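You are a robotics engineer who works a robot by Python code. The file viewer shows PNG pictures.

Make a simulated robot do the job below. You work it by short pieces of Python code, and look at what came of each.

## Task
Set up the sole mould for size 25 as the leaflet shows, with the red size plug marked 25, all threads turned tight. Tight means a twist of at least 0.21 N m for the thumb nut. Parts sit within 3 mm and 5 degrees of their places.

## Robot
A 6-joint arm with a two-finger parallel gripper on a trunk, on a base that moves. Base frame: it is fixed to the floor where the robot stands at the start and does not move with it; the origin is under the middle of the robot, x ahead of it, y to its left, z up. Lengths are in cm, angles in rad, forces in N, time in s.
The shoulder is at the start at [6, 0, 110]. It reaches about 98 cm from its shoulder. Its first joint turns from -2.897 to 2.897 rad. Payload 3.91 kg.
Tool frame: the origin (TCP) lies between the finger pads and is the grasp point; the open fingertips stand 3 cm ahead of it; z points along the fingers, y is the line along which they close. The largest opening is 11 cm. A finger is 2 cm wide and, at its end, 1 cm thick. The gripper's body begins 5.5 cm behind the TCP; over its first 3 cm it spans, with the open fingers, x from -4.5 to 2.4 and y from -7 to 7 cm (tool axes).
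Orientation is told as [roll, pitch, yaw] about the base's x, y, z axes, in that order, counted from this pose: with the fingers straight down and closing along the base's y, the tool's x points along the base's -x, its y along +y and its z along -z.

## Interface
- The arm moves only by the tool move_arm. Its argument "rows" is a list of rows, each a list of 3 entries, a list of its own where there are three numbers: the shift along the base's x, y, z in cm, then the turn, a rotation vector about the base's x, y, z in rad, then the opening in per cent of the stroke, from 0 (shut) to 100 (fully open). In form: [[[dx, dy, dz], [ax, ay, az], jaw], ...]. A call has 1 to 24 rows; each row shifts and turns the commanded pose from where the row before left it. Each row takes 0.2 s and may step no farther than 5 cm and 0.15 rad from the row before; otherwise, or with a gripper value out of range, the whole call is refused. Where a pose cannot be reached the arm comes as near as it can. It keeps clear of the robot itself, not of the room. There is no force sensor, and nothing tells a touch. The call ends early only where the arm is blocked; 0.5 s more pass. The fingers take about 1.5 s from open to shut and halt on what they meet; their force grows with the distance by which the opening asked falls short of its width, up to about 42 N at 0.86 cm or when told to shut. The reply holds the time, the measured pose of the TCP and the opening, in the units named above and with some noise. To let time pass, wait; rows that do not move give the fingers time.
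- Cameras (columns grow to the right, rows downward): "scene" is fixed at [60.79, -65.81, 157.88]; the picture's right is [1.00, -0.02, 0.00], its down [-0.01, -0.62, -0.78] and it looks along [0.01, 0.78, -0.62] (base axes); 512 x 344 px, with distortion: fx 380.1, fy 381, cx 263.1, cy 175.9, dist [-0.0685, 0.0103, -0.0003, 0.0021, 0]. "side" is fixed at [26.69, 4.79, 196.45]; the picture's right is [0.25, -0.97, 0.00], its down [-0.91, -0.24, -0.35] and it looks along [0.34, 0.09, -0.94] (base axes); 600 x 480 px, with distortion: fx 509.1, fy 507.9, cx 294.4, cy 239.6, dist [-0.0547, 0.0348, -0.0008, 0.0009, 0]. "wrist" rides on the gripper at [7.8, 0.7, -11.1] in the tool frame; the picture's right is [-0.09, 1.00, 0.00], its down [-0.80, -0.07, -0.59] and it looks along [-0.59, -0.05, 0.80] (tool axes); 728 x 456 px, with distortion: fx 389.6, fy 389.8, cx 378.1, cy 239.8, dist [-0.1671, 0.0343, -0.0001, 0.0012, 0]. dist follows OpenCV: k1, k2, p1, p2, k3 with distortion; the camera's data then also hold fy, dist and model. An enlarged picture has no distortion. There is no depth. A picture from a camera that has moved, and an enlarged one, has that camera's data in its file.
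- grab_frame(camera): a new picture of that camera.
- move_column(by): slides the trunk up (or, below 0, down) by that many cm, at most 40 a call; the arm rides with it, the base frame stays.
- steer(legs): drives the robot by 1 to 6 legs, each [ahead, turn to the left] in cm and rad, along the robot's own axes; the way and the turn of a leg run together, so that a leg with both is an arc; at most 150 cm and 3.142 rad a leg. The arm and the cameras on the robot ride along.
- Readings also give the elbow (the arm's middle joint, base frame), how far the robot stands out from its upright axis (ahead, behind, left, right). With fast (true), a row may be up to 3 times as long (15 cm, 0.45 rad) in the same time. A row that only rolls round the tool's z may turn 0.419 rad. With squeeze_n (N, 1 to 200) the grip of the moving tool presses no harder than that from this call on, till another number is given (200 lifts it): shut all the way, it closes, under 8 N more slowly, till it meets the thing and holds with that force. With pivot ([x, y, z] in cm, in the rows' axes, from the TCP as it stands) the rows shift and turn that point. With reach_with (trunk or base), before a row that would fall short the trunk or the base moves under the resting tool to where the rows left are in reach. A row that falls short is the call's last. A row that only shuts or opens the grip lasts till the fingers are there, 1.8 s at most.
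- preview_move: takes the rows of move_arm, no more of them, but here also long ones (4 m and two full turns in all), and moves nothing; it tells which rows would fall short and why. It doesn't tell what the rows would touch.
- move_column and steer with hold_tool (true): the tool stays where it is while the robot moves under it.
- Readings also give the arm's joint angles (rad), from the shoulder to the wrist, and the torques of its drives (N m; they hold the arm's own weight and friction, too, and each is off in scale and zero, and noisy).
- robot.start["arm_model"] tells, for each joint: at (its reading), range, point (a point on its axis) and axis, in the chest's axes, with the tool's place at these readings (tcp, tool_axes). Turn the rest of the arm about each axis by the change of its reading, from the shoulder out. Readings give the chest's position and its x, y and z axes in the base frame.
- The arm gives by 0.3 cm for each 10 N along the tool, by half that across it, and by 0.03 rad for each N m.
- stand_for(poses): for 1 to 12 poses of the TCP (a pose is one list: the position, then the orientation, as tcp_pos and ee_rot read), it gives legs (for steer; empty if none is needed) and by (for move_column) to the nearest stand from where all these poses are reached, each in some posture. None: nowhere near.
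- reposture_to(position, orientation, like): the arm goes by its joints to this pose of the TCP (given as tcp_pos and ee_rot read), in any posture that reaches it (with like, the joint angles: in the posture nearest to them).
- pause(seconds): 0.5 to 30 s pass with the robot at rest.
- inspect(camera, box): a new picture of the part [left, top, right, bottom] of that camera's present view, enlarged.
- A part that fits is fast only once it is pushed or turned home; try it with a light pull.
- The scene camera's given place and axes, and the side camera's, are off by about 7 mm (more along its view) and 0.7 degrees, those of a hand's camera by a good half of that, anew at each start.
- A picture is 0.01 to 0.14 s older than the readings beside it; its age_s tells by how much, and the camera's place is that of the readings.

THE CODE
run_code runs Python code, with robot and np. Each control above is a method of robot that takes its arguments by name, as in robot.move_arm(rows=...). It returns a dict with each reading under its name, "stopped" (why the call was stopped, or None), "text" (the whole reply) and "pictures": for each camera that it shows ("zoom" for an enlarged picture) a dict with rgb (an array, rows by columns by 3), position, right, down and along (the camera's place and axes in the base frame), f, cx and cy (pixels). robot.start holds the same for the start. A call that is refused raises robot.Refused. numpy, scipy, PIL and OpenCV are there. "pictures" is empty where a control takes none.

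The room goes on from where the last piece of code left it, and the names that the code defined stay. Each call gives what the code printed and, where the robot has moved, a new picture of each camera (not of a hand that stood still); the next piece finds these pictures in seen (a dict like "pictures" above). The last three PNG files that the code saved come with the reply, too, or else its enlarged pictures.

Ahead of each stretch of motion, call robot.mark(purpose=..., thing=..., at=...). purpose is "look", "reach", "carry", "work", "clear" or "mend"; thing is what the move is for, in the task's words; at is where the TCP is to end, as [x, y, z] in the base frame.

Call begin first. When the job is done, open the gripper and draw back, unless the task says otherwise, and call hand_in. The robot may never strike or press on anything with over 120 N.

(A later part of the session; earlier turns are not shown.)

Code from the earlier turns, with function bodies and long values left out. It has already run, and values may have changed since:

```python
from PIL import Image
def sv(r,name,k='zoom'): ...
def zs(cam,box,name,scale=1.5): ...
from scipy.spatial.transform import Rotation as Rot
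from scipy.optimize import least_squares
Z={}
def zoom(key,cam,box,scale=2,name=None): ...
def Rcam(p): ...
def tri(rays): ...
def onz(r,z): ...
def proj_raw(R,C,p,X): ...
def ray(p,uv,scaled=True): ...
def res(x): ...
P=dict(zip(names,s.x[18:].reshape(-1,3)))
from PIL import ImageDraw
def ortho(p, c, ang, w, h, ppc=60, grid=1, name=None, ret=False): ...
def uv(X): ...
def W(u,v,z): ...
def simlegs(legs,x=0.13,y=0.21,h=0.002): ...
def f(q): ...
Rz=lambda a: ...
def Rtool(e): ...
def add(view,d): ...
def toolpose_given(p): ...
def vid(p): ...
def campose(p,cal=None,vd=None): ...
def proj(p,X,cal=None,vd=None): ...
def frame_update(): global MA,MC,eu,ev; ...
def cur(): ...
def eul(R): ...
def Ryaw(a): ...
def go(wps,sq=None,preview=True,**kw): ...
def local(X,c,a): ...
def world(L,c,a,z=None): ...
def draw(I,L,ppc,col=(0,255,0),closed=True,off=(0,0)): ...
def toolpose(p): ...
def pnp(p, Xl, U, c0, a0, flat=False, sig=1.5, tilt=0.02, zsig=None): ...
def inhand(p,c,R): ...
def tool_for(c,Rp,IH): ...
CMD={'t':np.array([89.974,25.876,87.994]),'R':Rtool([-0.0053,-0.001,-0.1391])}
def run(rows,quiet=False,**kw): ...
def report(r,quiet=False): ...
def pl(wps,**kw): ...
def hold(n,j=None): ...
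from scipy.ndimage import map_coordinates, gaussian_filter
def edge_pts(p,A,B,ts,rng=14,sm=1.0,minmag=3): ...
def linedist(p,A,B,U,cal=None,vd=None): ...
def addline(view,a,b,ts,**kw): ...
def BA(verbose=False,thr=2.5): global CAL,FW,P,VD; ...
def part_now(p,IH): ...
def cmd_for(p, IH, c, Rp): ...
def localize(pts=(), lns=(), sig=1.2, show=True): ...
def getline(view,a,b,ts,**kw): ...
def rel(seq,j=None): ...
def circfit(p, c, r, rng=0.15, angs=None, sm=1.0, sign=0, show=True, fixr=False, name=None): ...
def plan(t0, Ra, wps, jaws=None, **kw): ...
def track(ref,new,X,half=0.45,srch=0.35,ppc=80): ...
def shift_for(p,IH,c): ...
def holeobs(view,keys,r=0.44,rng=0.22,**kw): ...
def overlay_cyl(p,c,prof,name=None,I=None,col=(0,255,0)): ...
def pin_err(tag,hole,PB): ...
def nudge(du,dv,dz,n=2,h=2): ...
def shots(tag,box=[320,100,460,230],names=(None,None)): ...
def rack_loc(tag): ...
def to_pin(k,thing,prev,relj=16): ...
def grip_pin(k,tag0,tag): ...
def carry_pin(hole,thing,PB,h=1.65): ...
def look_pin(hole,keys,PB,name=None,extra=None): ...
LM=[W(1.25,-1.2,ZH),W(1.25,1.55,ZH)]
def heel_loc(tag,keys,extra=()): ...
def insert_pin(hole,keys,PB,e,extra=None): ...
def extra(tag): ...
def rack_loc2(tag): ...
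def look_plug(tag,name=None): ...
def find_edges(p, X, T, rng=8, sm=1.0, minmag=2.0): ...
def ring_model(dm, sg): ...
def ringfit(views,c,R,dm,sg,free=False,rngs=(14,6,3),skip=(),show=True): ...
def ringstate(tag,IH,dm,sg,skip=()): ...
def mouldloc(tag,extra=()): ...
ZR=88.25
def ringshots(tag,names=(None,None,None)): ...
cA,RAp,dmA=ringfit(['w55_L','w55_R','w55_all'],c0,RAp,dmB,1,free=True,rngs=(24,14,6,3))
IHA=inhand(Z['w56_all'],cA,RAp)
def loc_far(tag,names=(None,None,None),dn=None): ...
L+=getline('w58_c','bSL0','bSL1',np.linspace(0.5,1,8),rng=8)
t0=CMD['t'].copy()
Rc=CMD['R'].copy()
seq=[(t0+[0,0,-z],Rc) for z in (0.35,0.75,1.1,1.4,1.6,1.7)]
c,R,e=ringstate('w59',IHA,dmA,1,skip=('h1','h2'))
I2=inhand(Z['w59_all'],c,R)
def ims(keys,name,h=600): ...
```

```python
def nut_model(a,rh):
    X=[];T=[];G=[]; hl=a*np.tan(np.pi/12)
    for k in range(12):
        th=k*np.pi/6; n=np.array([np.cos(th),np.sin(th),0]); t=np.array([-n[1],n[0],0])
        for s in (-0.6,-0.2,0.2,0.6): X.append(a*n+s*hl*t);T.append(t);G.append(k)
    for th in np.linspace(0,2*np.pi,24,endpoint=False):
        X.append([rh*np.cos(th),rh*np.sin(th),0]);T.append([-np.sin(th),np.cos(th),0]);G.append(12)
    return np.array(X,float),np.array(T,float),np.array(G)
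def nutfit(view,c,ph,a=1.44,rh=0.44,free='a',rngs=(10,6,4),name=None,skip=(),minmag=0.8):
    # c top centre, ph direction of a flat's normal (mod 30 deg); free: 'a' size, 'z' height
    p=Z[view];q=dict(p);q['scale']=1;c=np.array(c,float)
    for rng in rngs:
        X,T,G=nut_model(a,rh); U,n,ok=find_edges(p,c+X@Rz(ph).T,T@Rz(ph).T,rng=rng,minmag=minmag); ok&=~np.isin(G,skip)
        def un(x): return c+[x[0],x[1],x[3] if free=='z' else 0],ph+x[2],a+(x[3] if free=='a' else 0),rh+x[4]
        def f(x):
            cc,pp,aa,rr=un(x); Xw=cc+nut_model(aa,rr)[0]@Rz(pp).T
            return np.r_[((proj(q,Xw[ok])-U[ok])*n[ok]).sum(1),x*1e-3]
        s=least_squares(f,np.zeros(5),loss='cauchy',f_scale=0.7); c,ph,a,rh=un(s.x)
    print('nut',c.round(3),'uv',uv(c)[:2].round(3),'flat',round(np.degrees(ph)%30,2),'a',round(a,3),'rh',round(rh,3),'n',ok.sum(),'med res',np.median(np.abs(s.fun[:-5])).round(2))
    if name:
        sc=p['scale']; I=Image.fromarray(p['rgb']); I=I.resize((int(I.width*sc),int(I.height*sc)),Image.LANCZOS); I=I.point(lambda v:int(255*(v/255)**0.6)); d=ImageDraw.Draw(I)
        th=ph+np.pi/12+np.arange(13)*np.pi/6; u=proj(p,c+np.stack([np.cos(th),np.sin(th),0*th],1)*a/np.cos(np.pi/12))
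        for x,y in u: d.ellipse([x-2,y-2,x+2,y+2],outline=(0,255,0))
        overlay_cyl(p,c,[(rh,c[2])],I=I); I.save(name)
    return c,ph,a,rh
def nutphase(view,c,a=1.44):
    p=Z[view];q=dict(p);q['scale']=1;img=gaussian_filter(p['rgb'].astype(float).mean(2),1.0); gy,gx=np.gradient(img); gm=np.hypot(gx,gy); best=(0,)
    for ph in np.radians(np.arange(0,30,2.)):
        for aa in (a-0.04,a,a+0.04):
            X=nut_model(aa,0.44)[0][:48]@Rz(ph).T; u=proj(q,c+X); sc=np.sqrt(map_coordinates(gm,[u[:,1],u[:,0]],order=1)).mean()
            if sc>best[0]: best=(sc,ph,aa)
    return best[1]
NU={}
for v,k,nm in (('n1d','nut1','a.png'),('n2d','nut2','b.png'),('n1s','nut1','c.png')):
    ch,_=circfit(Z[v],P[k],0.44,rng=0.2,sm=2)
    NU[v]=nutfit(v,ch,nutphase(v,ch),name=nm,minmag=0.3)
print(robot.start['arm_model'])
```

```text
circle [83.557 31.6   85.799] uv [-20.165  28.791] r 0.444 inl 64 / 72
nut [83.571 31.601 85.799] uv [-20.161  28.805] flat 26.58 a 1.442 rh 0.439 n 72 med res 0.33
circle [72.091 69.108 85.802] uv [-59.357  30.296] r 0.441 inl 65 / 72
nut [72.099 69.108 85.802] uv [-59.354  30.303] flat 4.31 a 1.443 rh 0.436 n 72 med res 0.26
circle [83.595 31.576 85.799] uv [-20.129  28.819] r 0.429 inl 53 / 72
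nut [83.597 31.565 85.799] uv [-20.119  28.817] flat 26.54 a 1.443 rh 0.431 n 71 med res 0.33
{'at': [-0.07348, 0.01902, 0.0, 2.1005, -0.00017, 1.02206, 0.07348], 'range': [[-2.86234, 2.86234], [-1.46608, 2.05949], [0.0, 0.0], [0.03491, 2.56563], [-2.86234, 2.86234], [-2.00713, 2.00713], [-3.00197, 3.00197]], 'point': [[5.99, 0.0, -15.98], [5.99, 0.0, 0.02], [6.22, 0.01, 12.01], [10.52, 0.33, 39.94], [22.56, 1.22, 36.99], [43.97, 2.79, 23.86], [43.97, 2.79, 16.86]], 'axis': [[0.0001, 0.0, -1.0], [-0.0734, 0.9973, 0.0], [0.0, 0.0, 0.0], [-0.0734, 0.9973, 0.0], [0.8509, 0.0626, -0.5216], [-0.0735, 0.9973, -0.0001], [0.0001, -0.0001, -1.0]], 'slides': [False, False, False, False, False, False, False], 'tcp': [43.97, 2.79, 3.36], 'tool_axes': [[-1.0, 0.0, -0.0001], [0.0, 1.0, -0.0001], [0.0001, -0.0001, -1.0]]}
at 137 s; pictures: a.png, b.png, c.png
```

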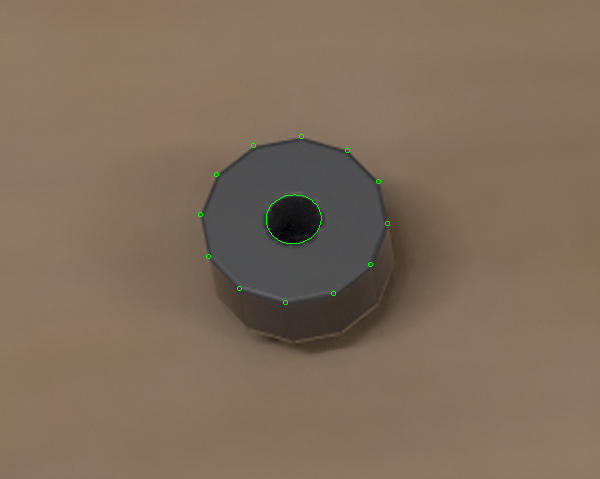

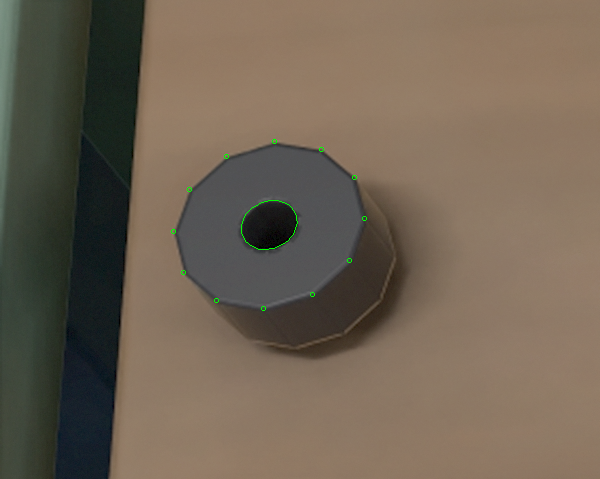

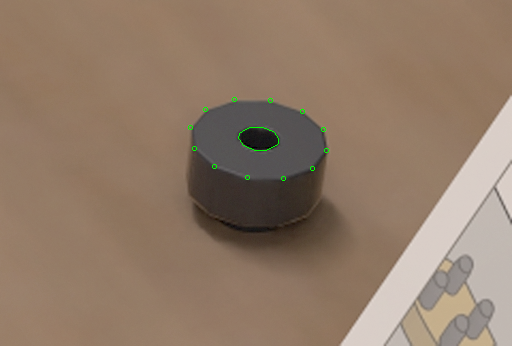

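```python
t0=CMD['t'].copy();Rc=CMD['R'].copy()
robot.mark(purpose='clear',thing='far ring half',at=(t0+[0,0,4.8]).round(2).tolist())
run([[[0,0,0],[0,0,0],38]],quiet=True)
cN1=NU['n1d'][0]; RN=Ryaw(np.radians(86.56)); off=np.array([-0.1,-0.02,0.05])
tN=np.r_[cN1[:2],88.3]-off
wps=[(t0+[0,0,4.6],Rc),(W(-16,10.5,95.5),Ryaw(0.93)),(np.r_[tN[:2],93.5],RN),(tN,RN)]
rows=pl(wps,v=4.2,blend=3.0,ramp=2.5)
tt=CMD['t'].copy()
for r_ in rows: tt=tt+r_[0]; print(uv(tt).round(2),round(r_[1][2],3),r_[2])
robot.mark(purpose='reach',thing='first thumb nut',at=np.r_[cN1[:2],87.45].round(2).tolist())
run(rows+hold(1))
NB=[325,110,465,240]
shots('w60',NB,('a.png',None))
zoom('sc60','scene',[225,130,365,280],2,'b.png')
ch,_=circfit(Z['w60_p'],cN1,0.44,rng=0.3,sm=2)
n=nutfit('w60_p',ch,NU['n1d'][1],a=1.443,free='z',name='c.png')
t,R=toolpose(Z['w60_p']); print('in tool',R.T@(n[0]-t),np.degrees(eul(R)[2]))
```

```text
[ 2.14  5.41 92.26] 0.0 38.0
[ 2.03  5.44 94.59] 0.004 38.0
[-1.17  6.34 95.97] 0.102 38.0
[-4.92  7.39 95.85] 0.12 38.0
[-8.67  8.44 95.73] 0.12 38.0
[-12.42   9.5   95.61] 0.12 38.0
[-15.71  11.34  95.41] 0.129 38.0
[-17.    14.94  95.02] 0.126 38.0
[-17.85  18.72  94.61] 0.119 38.0
[-18.71  22.51  94.2 ] 0.119 38.0
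[-19.56  26.29  93.77] 0.119 38.0
[-20.14  28.87  91.37] 0.082 38.0
[-20.15  28.91  89.03] 0.001 38.0
[-20.15  28.91  88.25] 0.0 38.0
t 141.2 tcp [83.63, 31.57, 88.31] [0.001, 0.001, 1.509] | cam [83.64  31.412 88.046] [0.0014, 0.0029, 1.5093] open 4.14 stopped None
   meas-cmd [-0.031 -0.21  -0.204] [-0.0029, 0.0016, -0.0015] q [0.18, 0.979, 0.0, 1.276, -0.002, 0.888, -1.316] tau [-1.22, -24.29, 0.37, -7.48, -0.03, 0.03, -0.09]
circle [83.549 31.549 85.799] uv [-20.119  28.767] r 0.454 inl 41 / 72
nut [83.573 31.611 85.638] uv [-20.17  28.81] flat 26.8 a 1.443 rh 0.495 n 53 med res 0.21
in tool [-0.202  0.076  2.408] 86.47520251683237
at 141 s; pictures: scene, wrist, side, a.png, b.png, c.png
```

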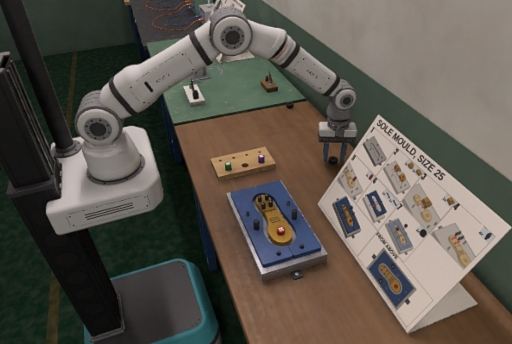

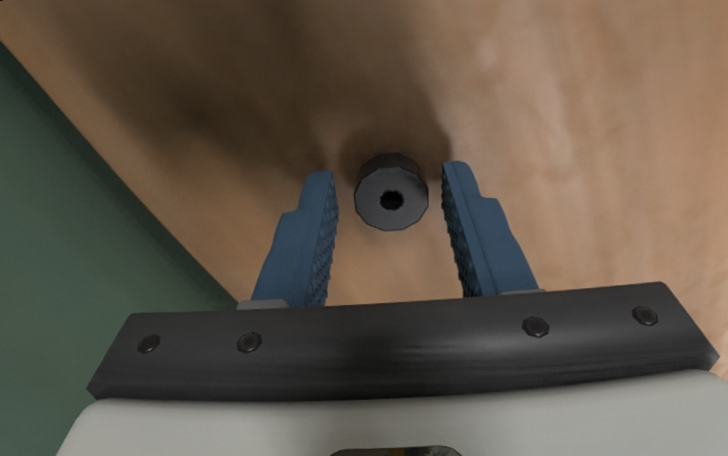

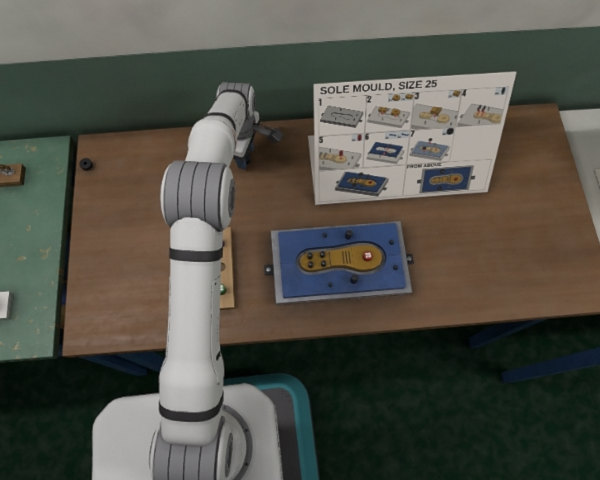

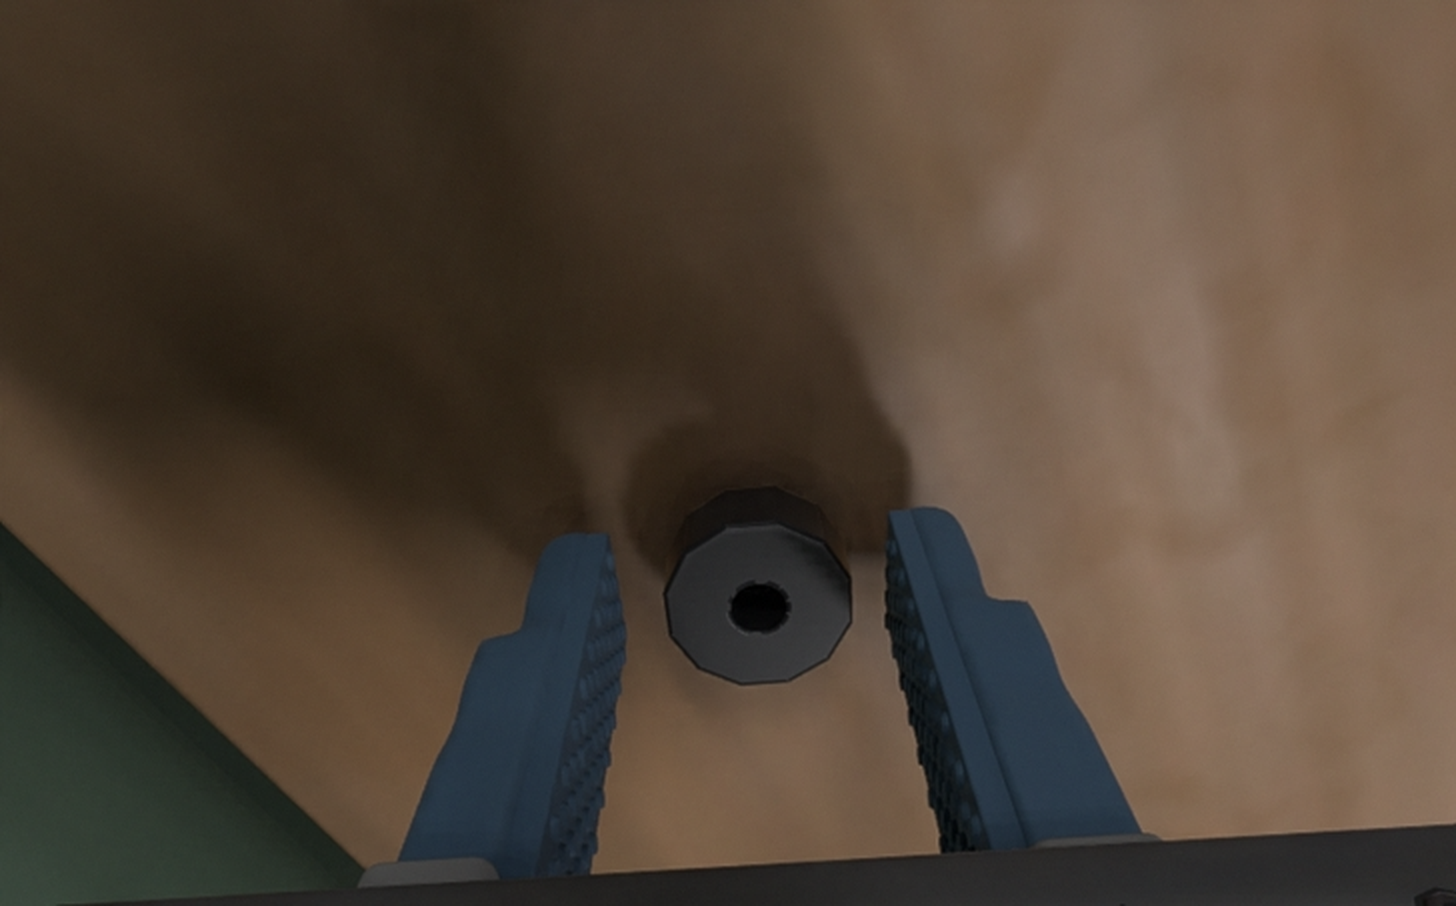

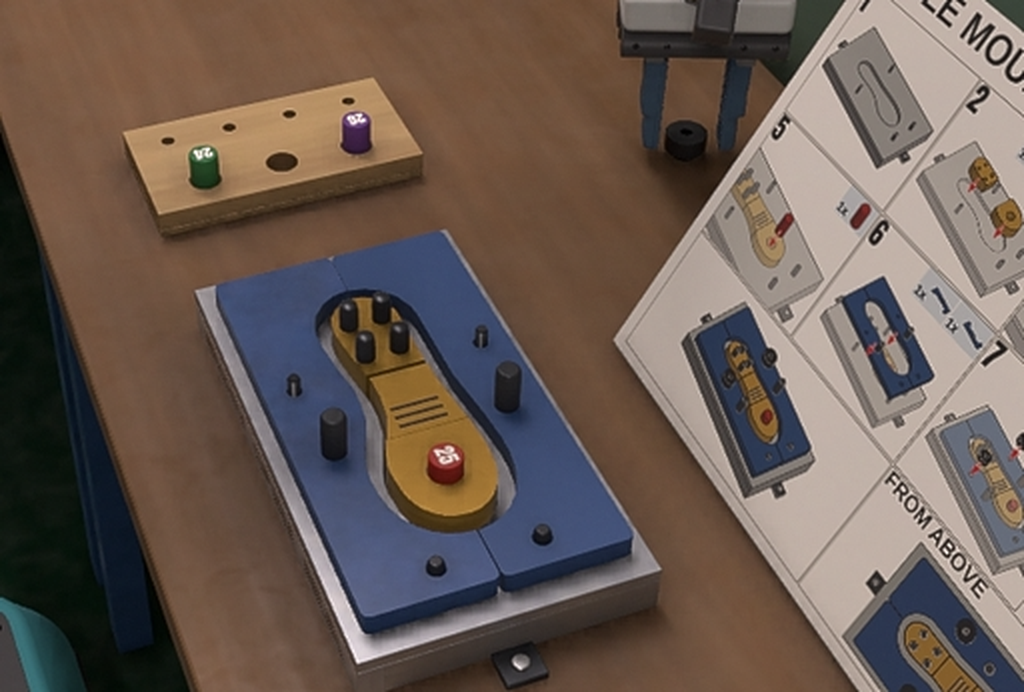

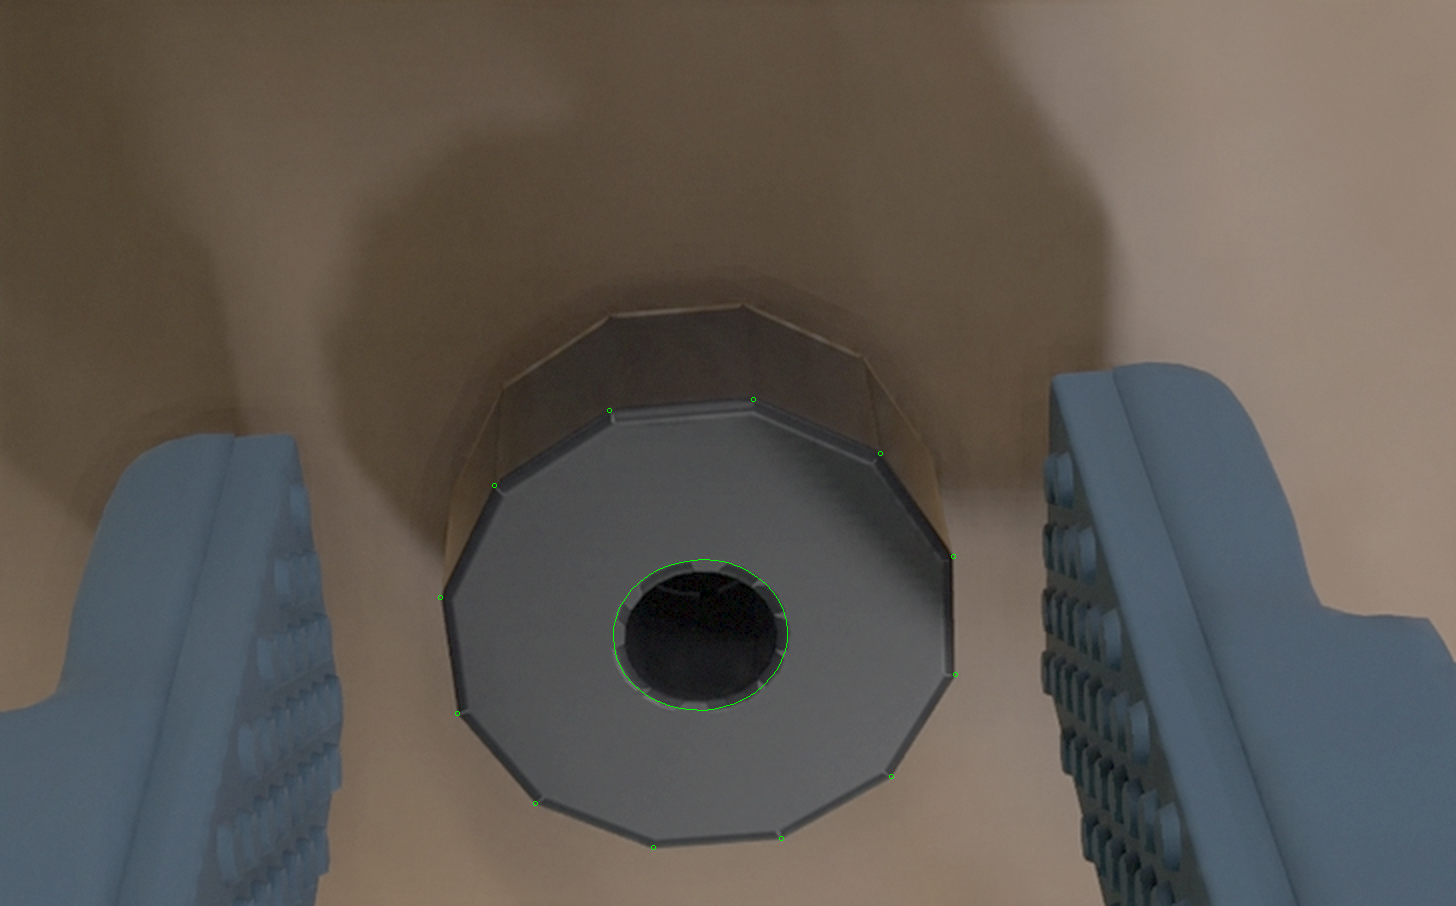

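```python
p=Z['w60_p']; c,ph=n[0],n[1]
th=ph+np.pi/12+np.arange(12)*np.pi/6; V=c+np.stack([np.cos(th),np.sin(th),0*th],1)*1.443/np.cos(np.pi/12)
for px in ((611,317),(743,305)):
    best=min((np.linalg.norm(proj(p,v-[0,0,h])[0]-px),h) for v in V for h in np.arange(0.8,2,0.01)); print(best)
t0=CMD['t'].copy();Rc=CMD['R'].copy()
d=Rc@np.array([-0.19,0.07,0.8])
run(rel([(t0+d*[0.7,0.7,0.55],Rc),(t0+d,Rc)])+hold(1)+[[[0,0,0],[0,0,0],0]],squeeze_n=16)
shots('w61',NB,('a.png',None))
zoom('sc61','scene',[318,138,348,172],2,'b.png')
t,R=toolpose(Z['w61_p'])
n=nutfit('w61_p',t+R@[0,0,1.6],NU['n1d'][1],a=1.443,rh=0.49,free='z',name='c.png',rngs=(20,10,6,4))
print('in tool',R.T@(n[0]-t),np.degrees(eul(R)[2]))
```

```text
(np.float64(1.196830761614525), np.float64(1.2200000000000004))
(np.float64(1.082621177898668), np.float64(1.2300000000000004))
t 143.5 tcp [83.57, 31.84, 87.43] [0.001, 0.001, 1.511] | cam [83.556 31.623 87.43 ] [0.0031, 0.0049, 1.5112] open 2.94 stopped None
   meas-cmd [-0.057 -0.192 -0.02 ] [-0.0047, 0.0034, 0.0004] q [0.175, 0.99, 0.0, 1.278, -0.003, 0.876, -1.314] tau [-0.67, -23.93, 0.24, -6.72, -0.12, -0.01, -0.09]
nut [83.555 31.587 85.842] uv [-20.153  28.785] flat 26.81 a 1.443 rh 0.496 n 59 med res 0.26
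in tool [ 0.028 -0.007  1.587] 86.58419857804283
at 143 s; pictures: scene, wrist, side, a.png, b.png, c.png
```

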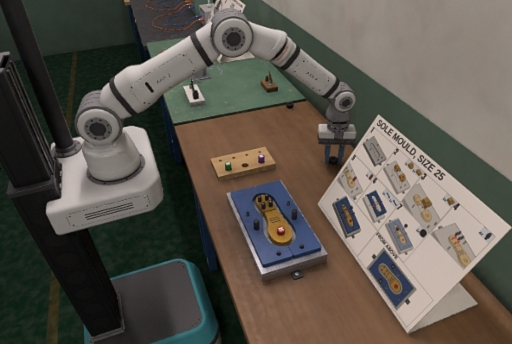

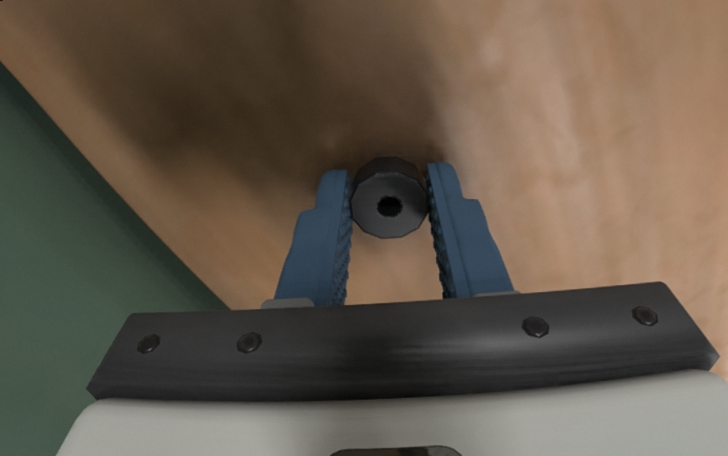

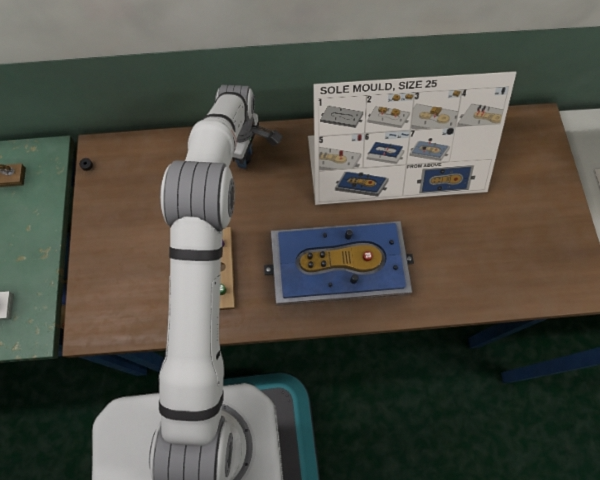

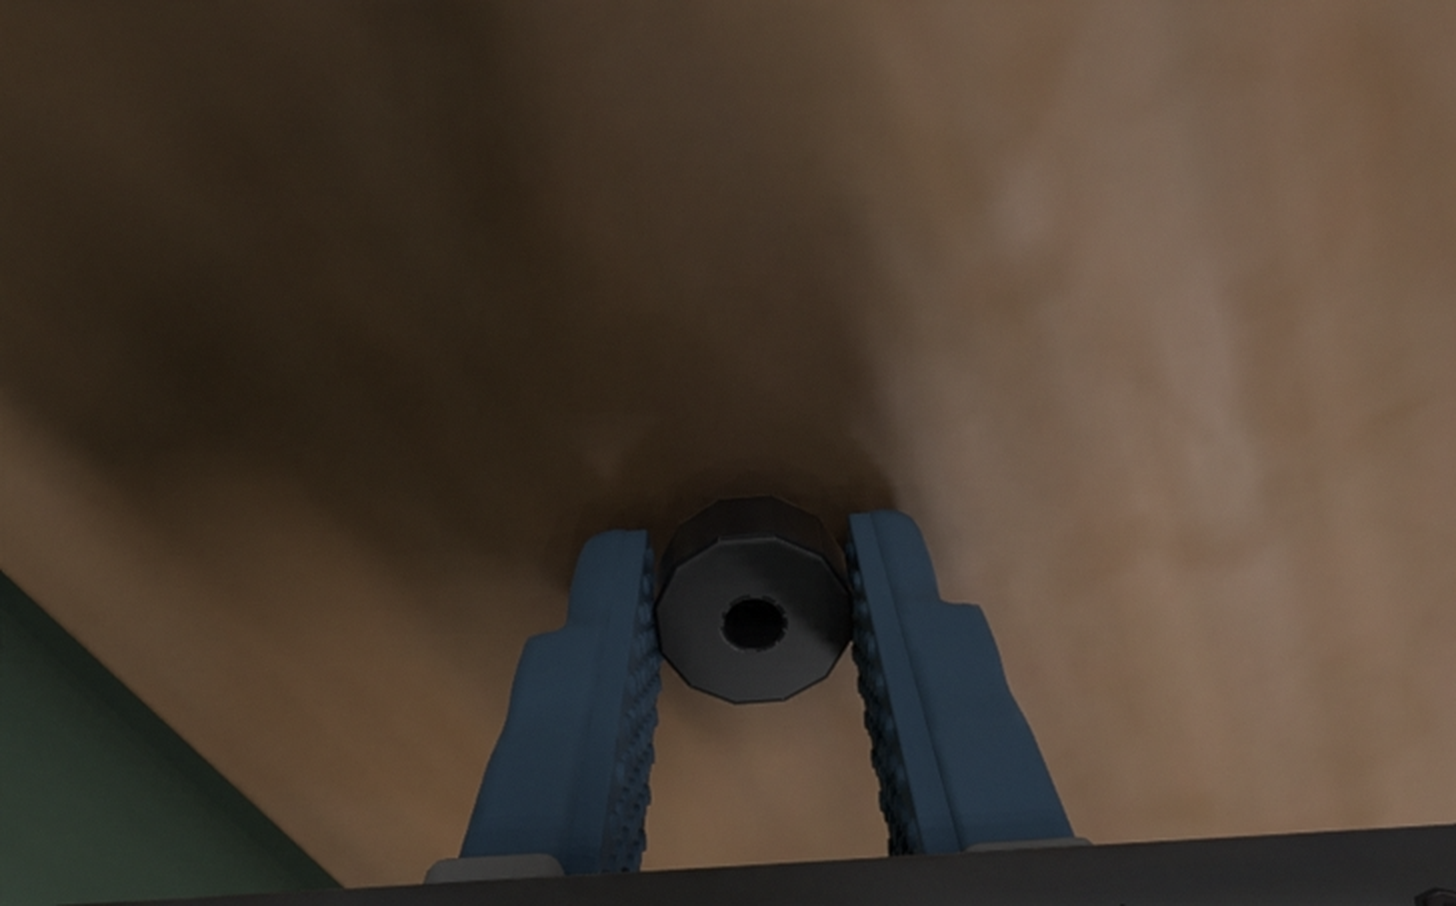

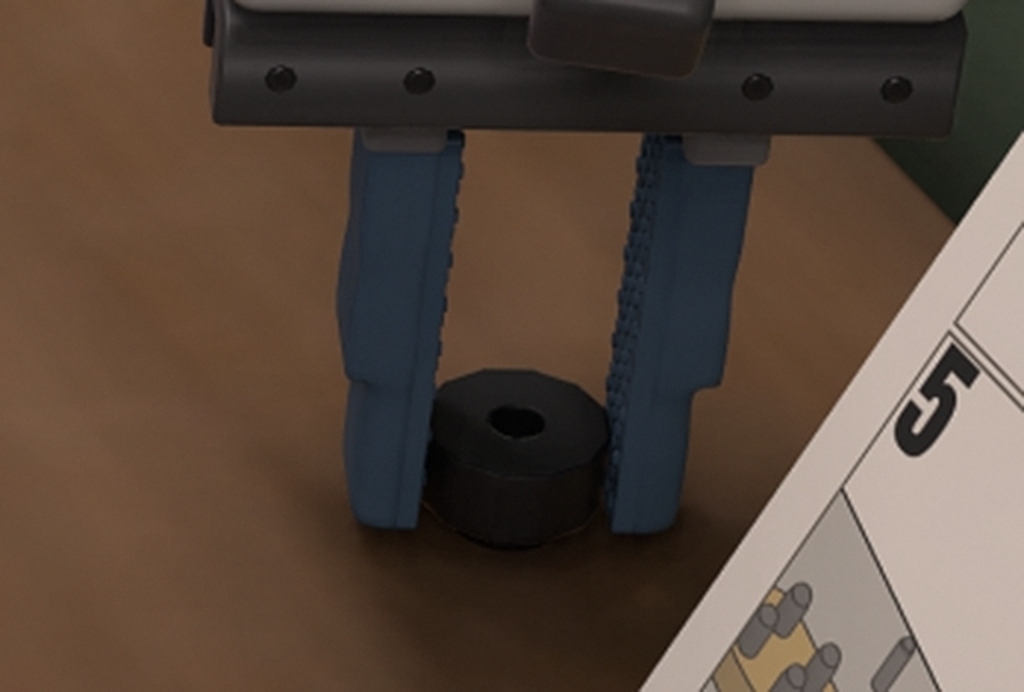

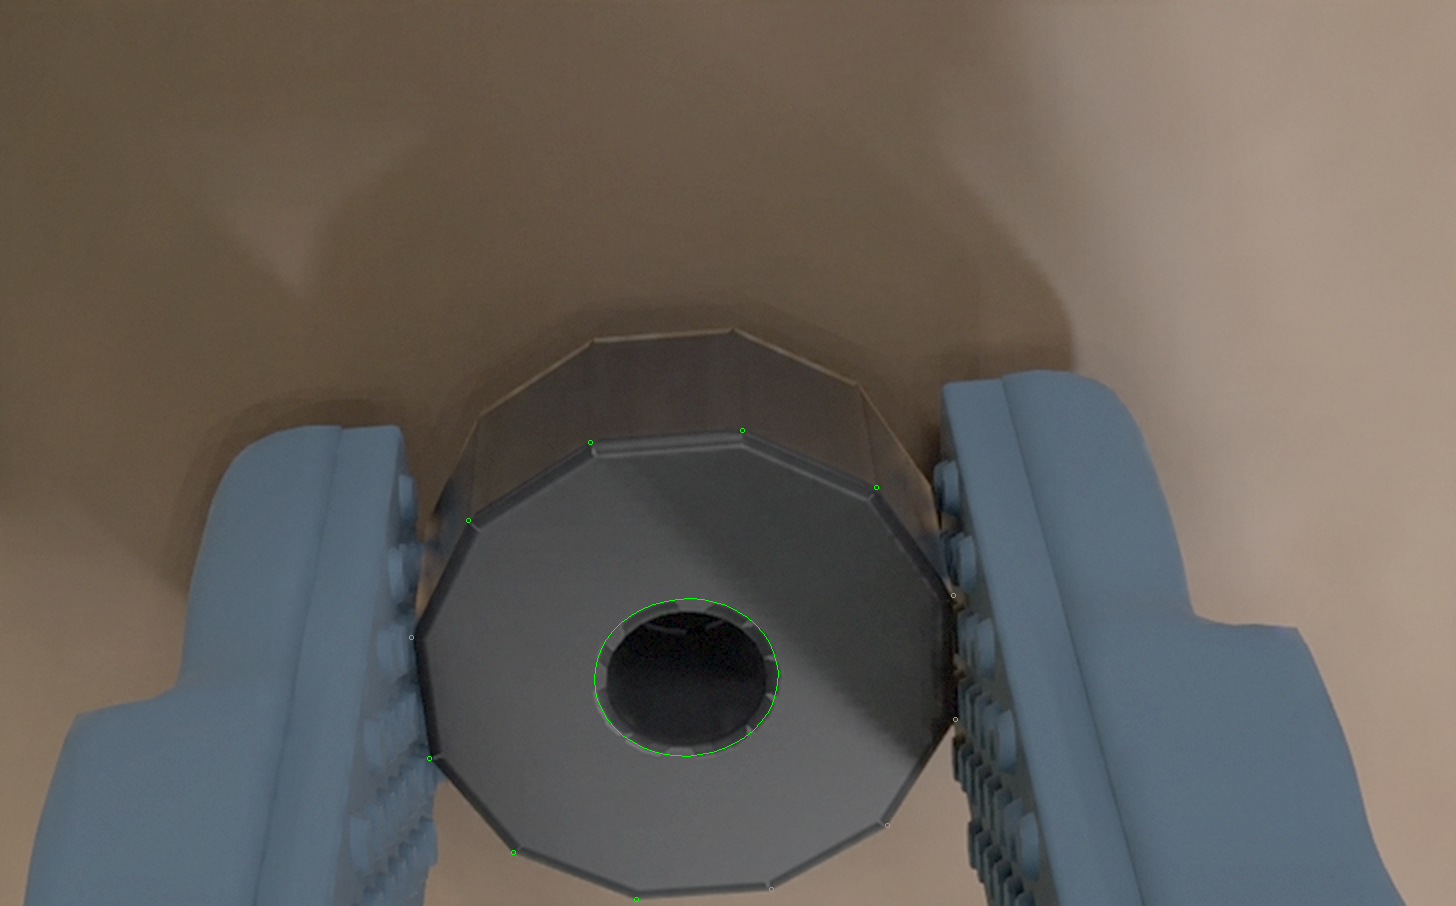

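```python
NI=R.T@(n[0]-t)
YS=0.372-0.596+2.88
RS=Ryaw(YS); off=np.array([-0.03,-0.05,-0.03])
t0=CMD['t'].copy();Rc=CMD['R'].copy()
hov=np.r_[P['sF'][:2]-(RS@NI)[:2],95.6]-off
wps=[(t0+[0,0,6.0],Rc),(W(-16,10.5,96.3),Ryaw(2.15)),(hov,RS)]
rows=pl(wps,v=3.8,blend=3.5,ramp=2.5)
tt=CMD['t'].copy()
for r_ in rows: tt=tt+r_[0]; print(uv(tt).round(2),round(r_[1][2],3),r_[2])
print(robot.preview_move(rows=rows)['text'])
robot.mark(purpose='carry',thing='first thumb nut',at=np.r_[P['sF'][:2],92.7].round(2).tolist())
run(rows+hold(1))
zoom('w62_full','wrist',[0,0,728,456],2,'a.png')
shots('w62',NB,(None,'c.png'))
zoom('sc62','scene',[225,170,335,280],2,'b.png')
print(proj(Z['w62_p'],P['sF']))
```

```text
[-20.35  28.91  88.16] 0.0 0.0
[-20.35  28.91  90.28] 0.0 0.0
[-20.01  27.49  93.3 ] 0.049 0.0
[-19.23  24.19  94.18] 0.115 0.0
[-18.43  20.79  94.71] 0.118 0.0
[-17.63  17.39  95.23] 0.118 0.0
[-16.82  13.99  95.76] 0.118 0.0
[-15.27  10.94  96.13] 0.13 0.0
[-12.35   9.18  96.11] 0.134 0.0
[-9.03  7.97 95.94] 0.13 0.0
[-5.72  6.77 95.77] 0.13 0.0
[-3.73  6.05 95.66] 0.078 0.0
[-3.06  5.81 95.63] 0.026 0.0
every row is in reach
t 146.4 tcp [67.63, 7.73, 95.28] [-0.004, -0.004, 2.658] | cam [67.763  7.696 95.319] [-0.0032, -0.0009, 2.6593] open 2.94 stopped None
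   meas-cmd [ 0.286 -0.196 -0.311] [0.0032, -0.0007, 0.0032] q [0.597, 0.548, 0.0, 1.908, 0.005, 0.688, -2.889] tau [-0.03, -17.2, 0.21, -5.58, -0.14, -0.09, -0.1]
[[680.582 379.391]]
at 146 s; pictures: scene, wrist, side, a.png, c.png, b.png
```

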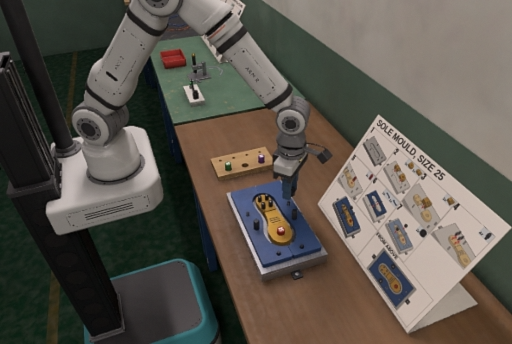

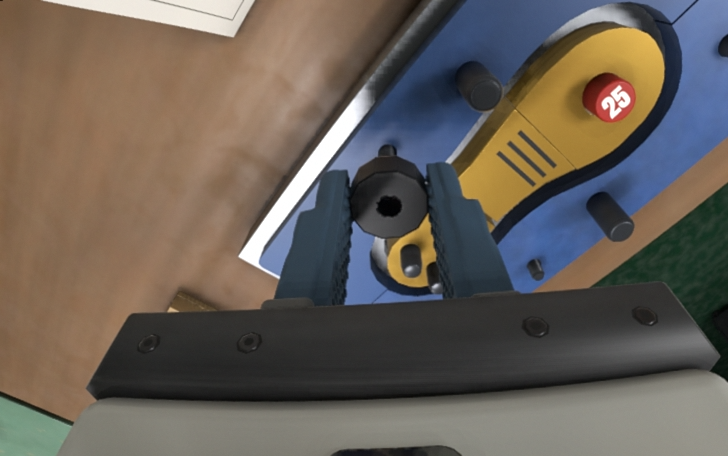

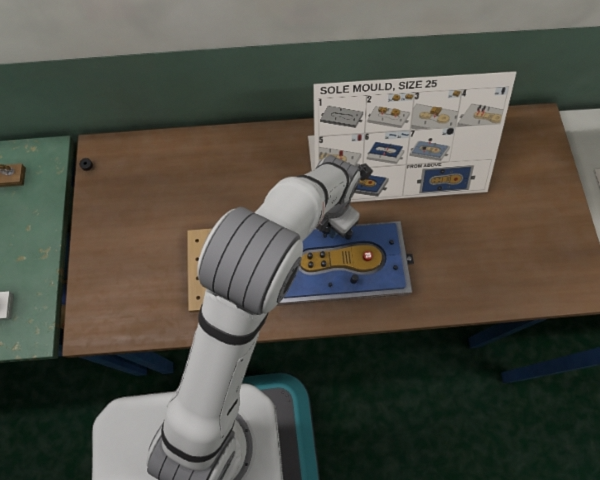

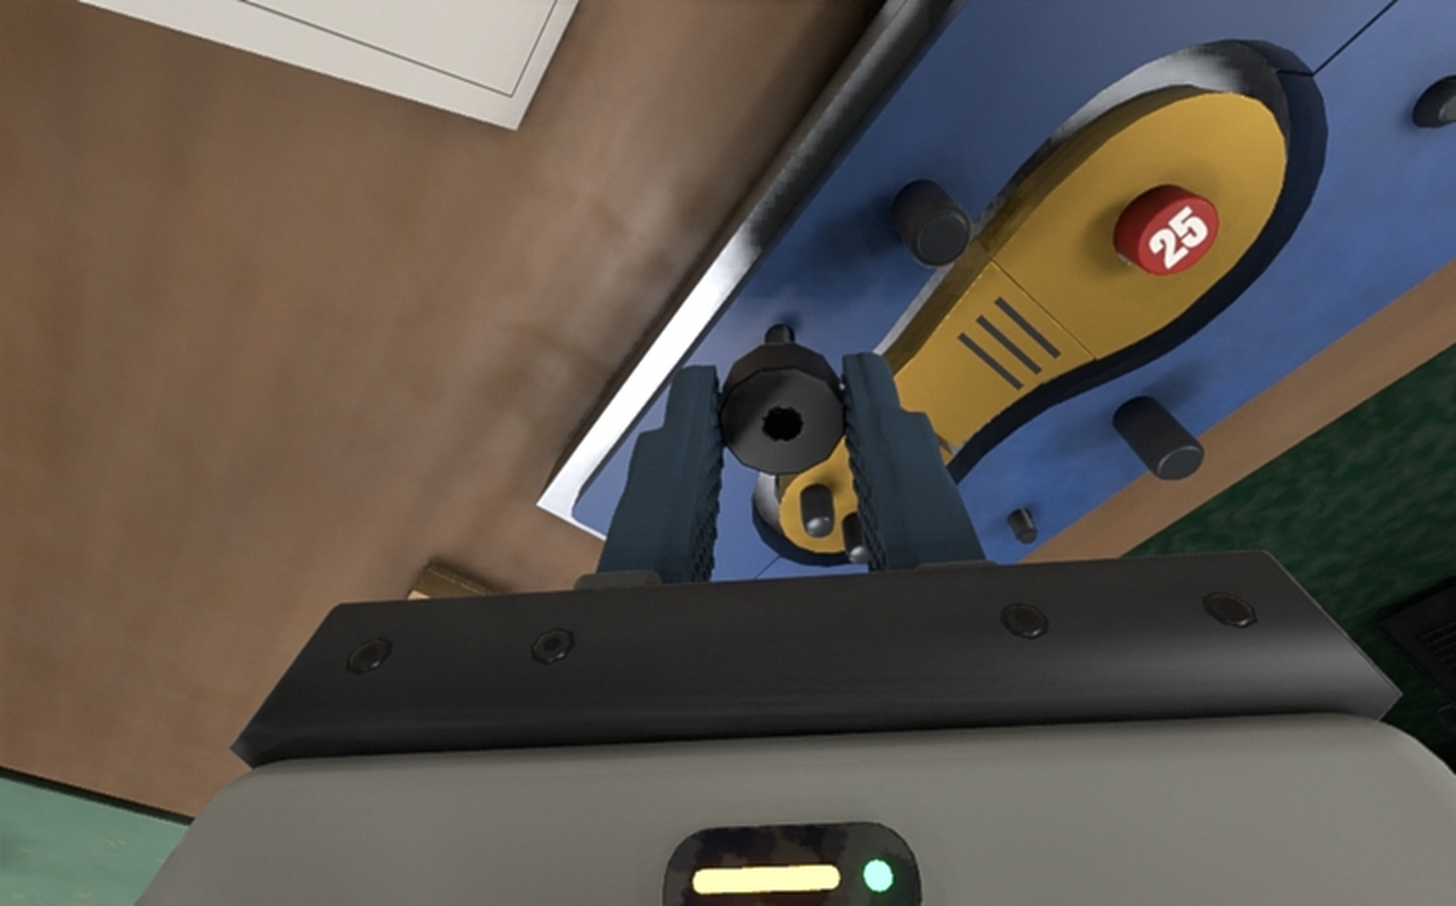

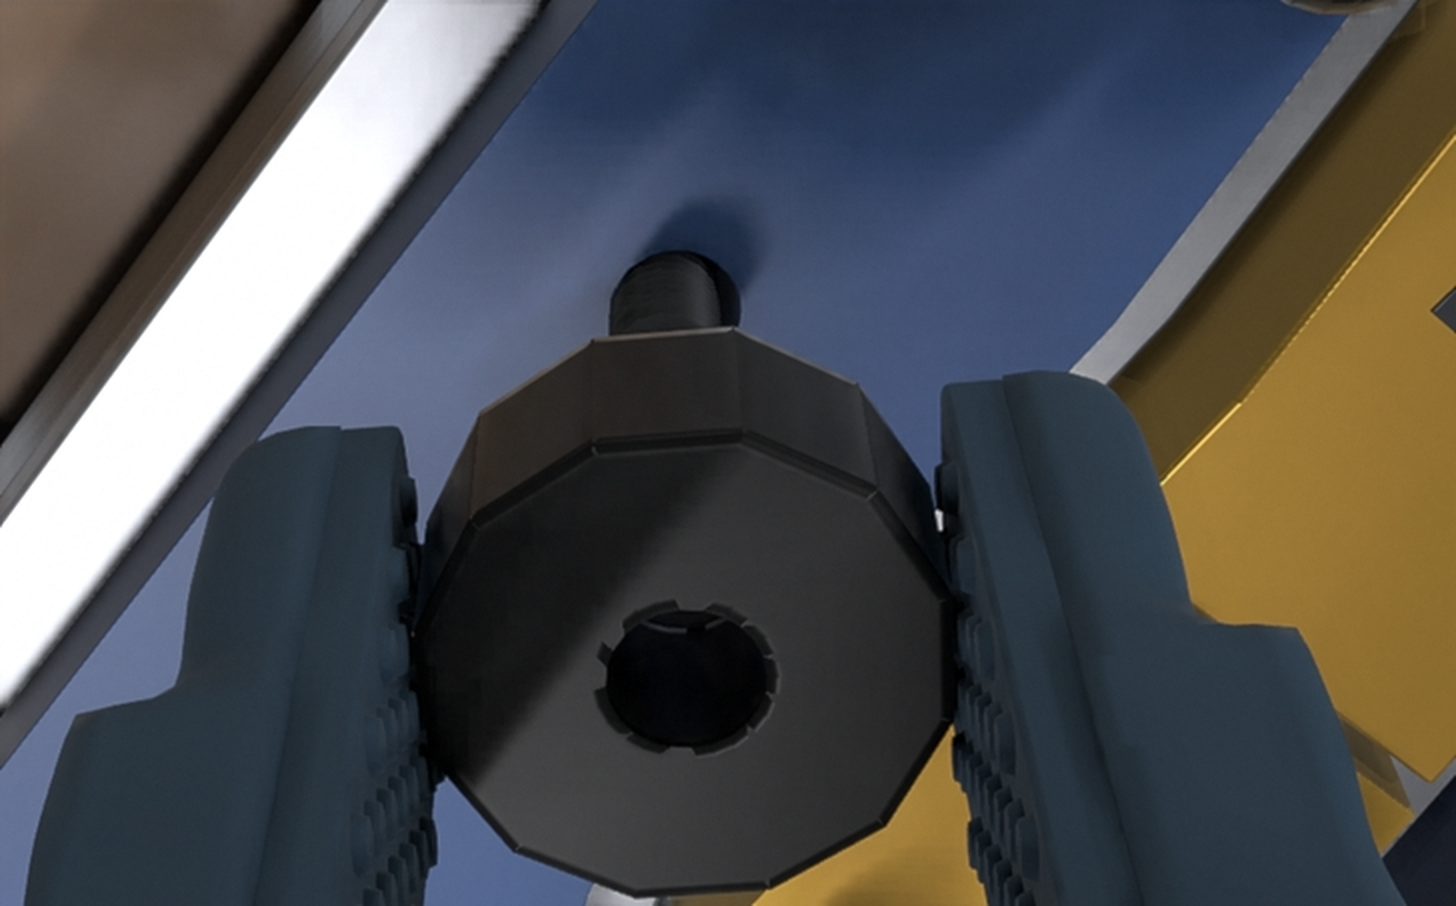

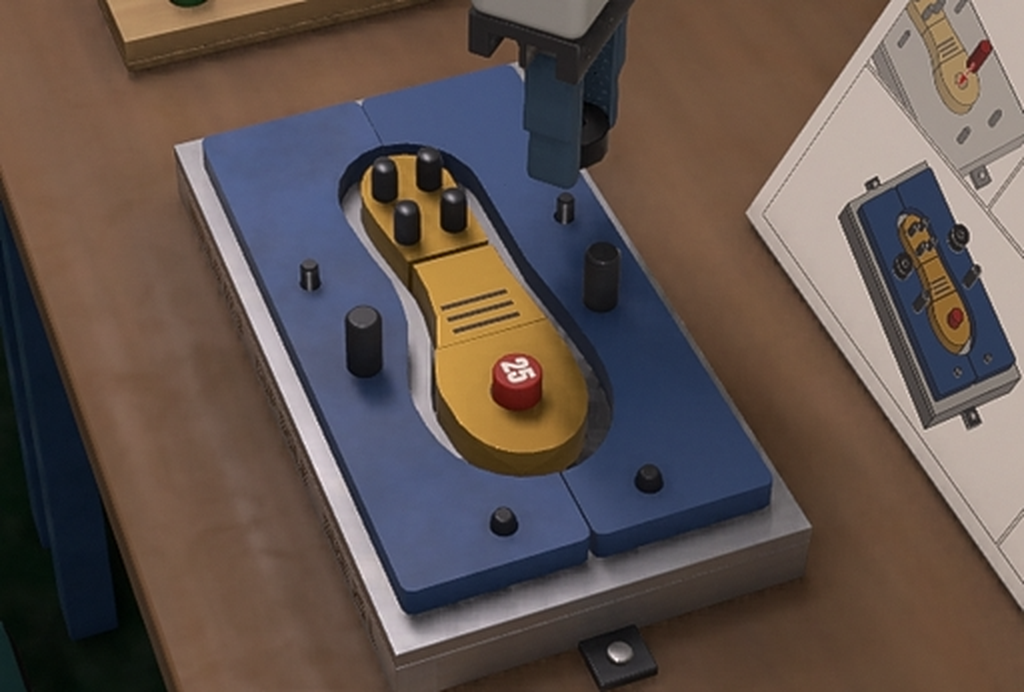

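```python
def loc_stud(tag,ref='w47_all',sN=None,names=(None,None)):
    zoom(tag+'_s','wrist',[455,110,625,290],2,names[0]); zoom(tag+'_e','wrist',[200,130,350,290],2,names[1])
    L=getline(tag+'_all','cFL','cFR',np.linspace(0.03,0.42,12),rng=8)+getline(tag+'_e','cFL','cFR',np.linspace(0.02,0.25,8),rng=14)+getline(tag+'_e','cFL','cNL',np.linspace(0.02,0.14,8),rng=14)
    pts=[track(ref,tag+'_s',LM[i],half=0.4,srch=0.35) for i in (0,1)]
    return pts,L
pts,L=loc_stud('w62',names=('a.png','b.png'))
print(proj(Z['w62_s'],P['sN']))
localize(pts,L)
def nutstate(tag,key,ni=None):
    t,R=toolpose(Z[tag+'_p']); ni=NI if ni is None else ni
    b=t+R@(ni+[0,0,1.9]); print('nut bottom - stud top (uv)',(uv(b)-uv(P[key])).round(3),'xyz',(b-P[key]).round(3),'true-cmd',(t-CMD['t']).round(3),eul(R).round(4).tolist()); return b-P[key]
e=nutstate('w62','sF')
overlay_cyl(Z['w62_p'],P['sF'],[(0.4,ZR),(0.4,89.1)],'c.png')
```

```text
w62_all cFL cFR 12 / 12 [-3.9 -4.5 -4.9 -5. ]
w62_e cFL cFR 8 / 8 [-5.9 -6.1 -6.9 -7.1]
w62_e cFL cNL 8 / 8 [-1.9 -1.6 -1.9 -1.6]
track 0.88 -0.06 0.107 [717.6 350.1]
track 0.97 -0.061 0.085 [550.2 199.1]
[[697.331 836.577]]
view delta [-0.018 -0.082  0.07 ] [0.0007, 0.0007, 0.0007] res [ 0.2 -0.2 -0.1 -1.  -0.8 -1.3 -1.5 -1.5  0.8  0.8  0.1  0.1 -0.4 -0.1 -0.4 -0.1]
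nut bottom - stud top (uv) [0.294 0.202 2.592] xyz [ 0.287 -0.212  2.592] true-cmd [ 0.257 -0.275 -0.234] [-0.0034, -0.0018, 2.66]
at 146 s; pictures: a.png, b.png, c.png
```

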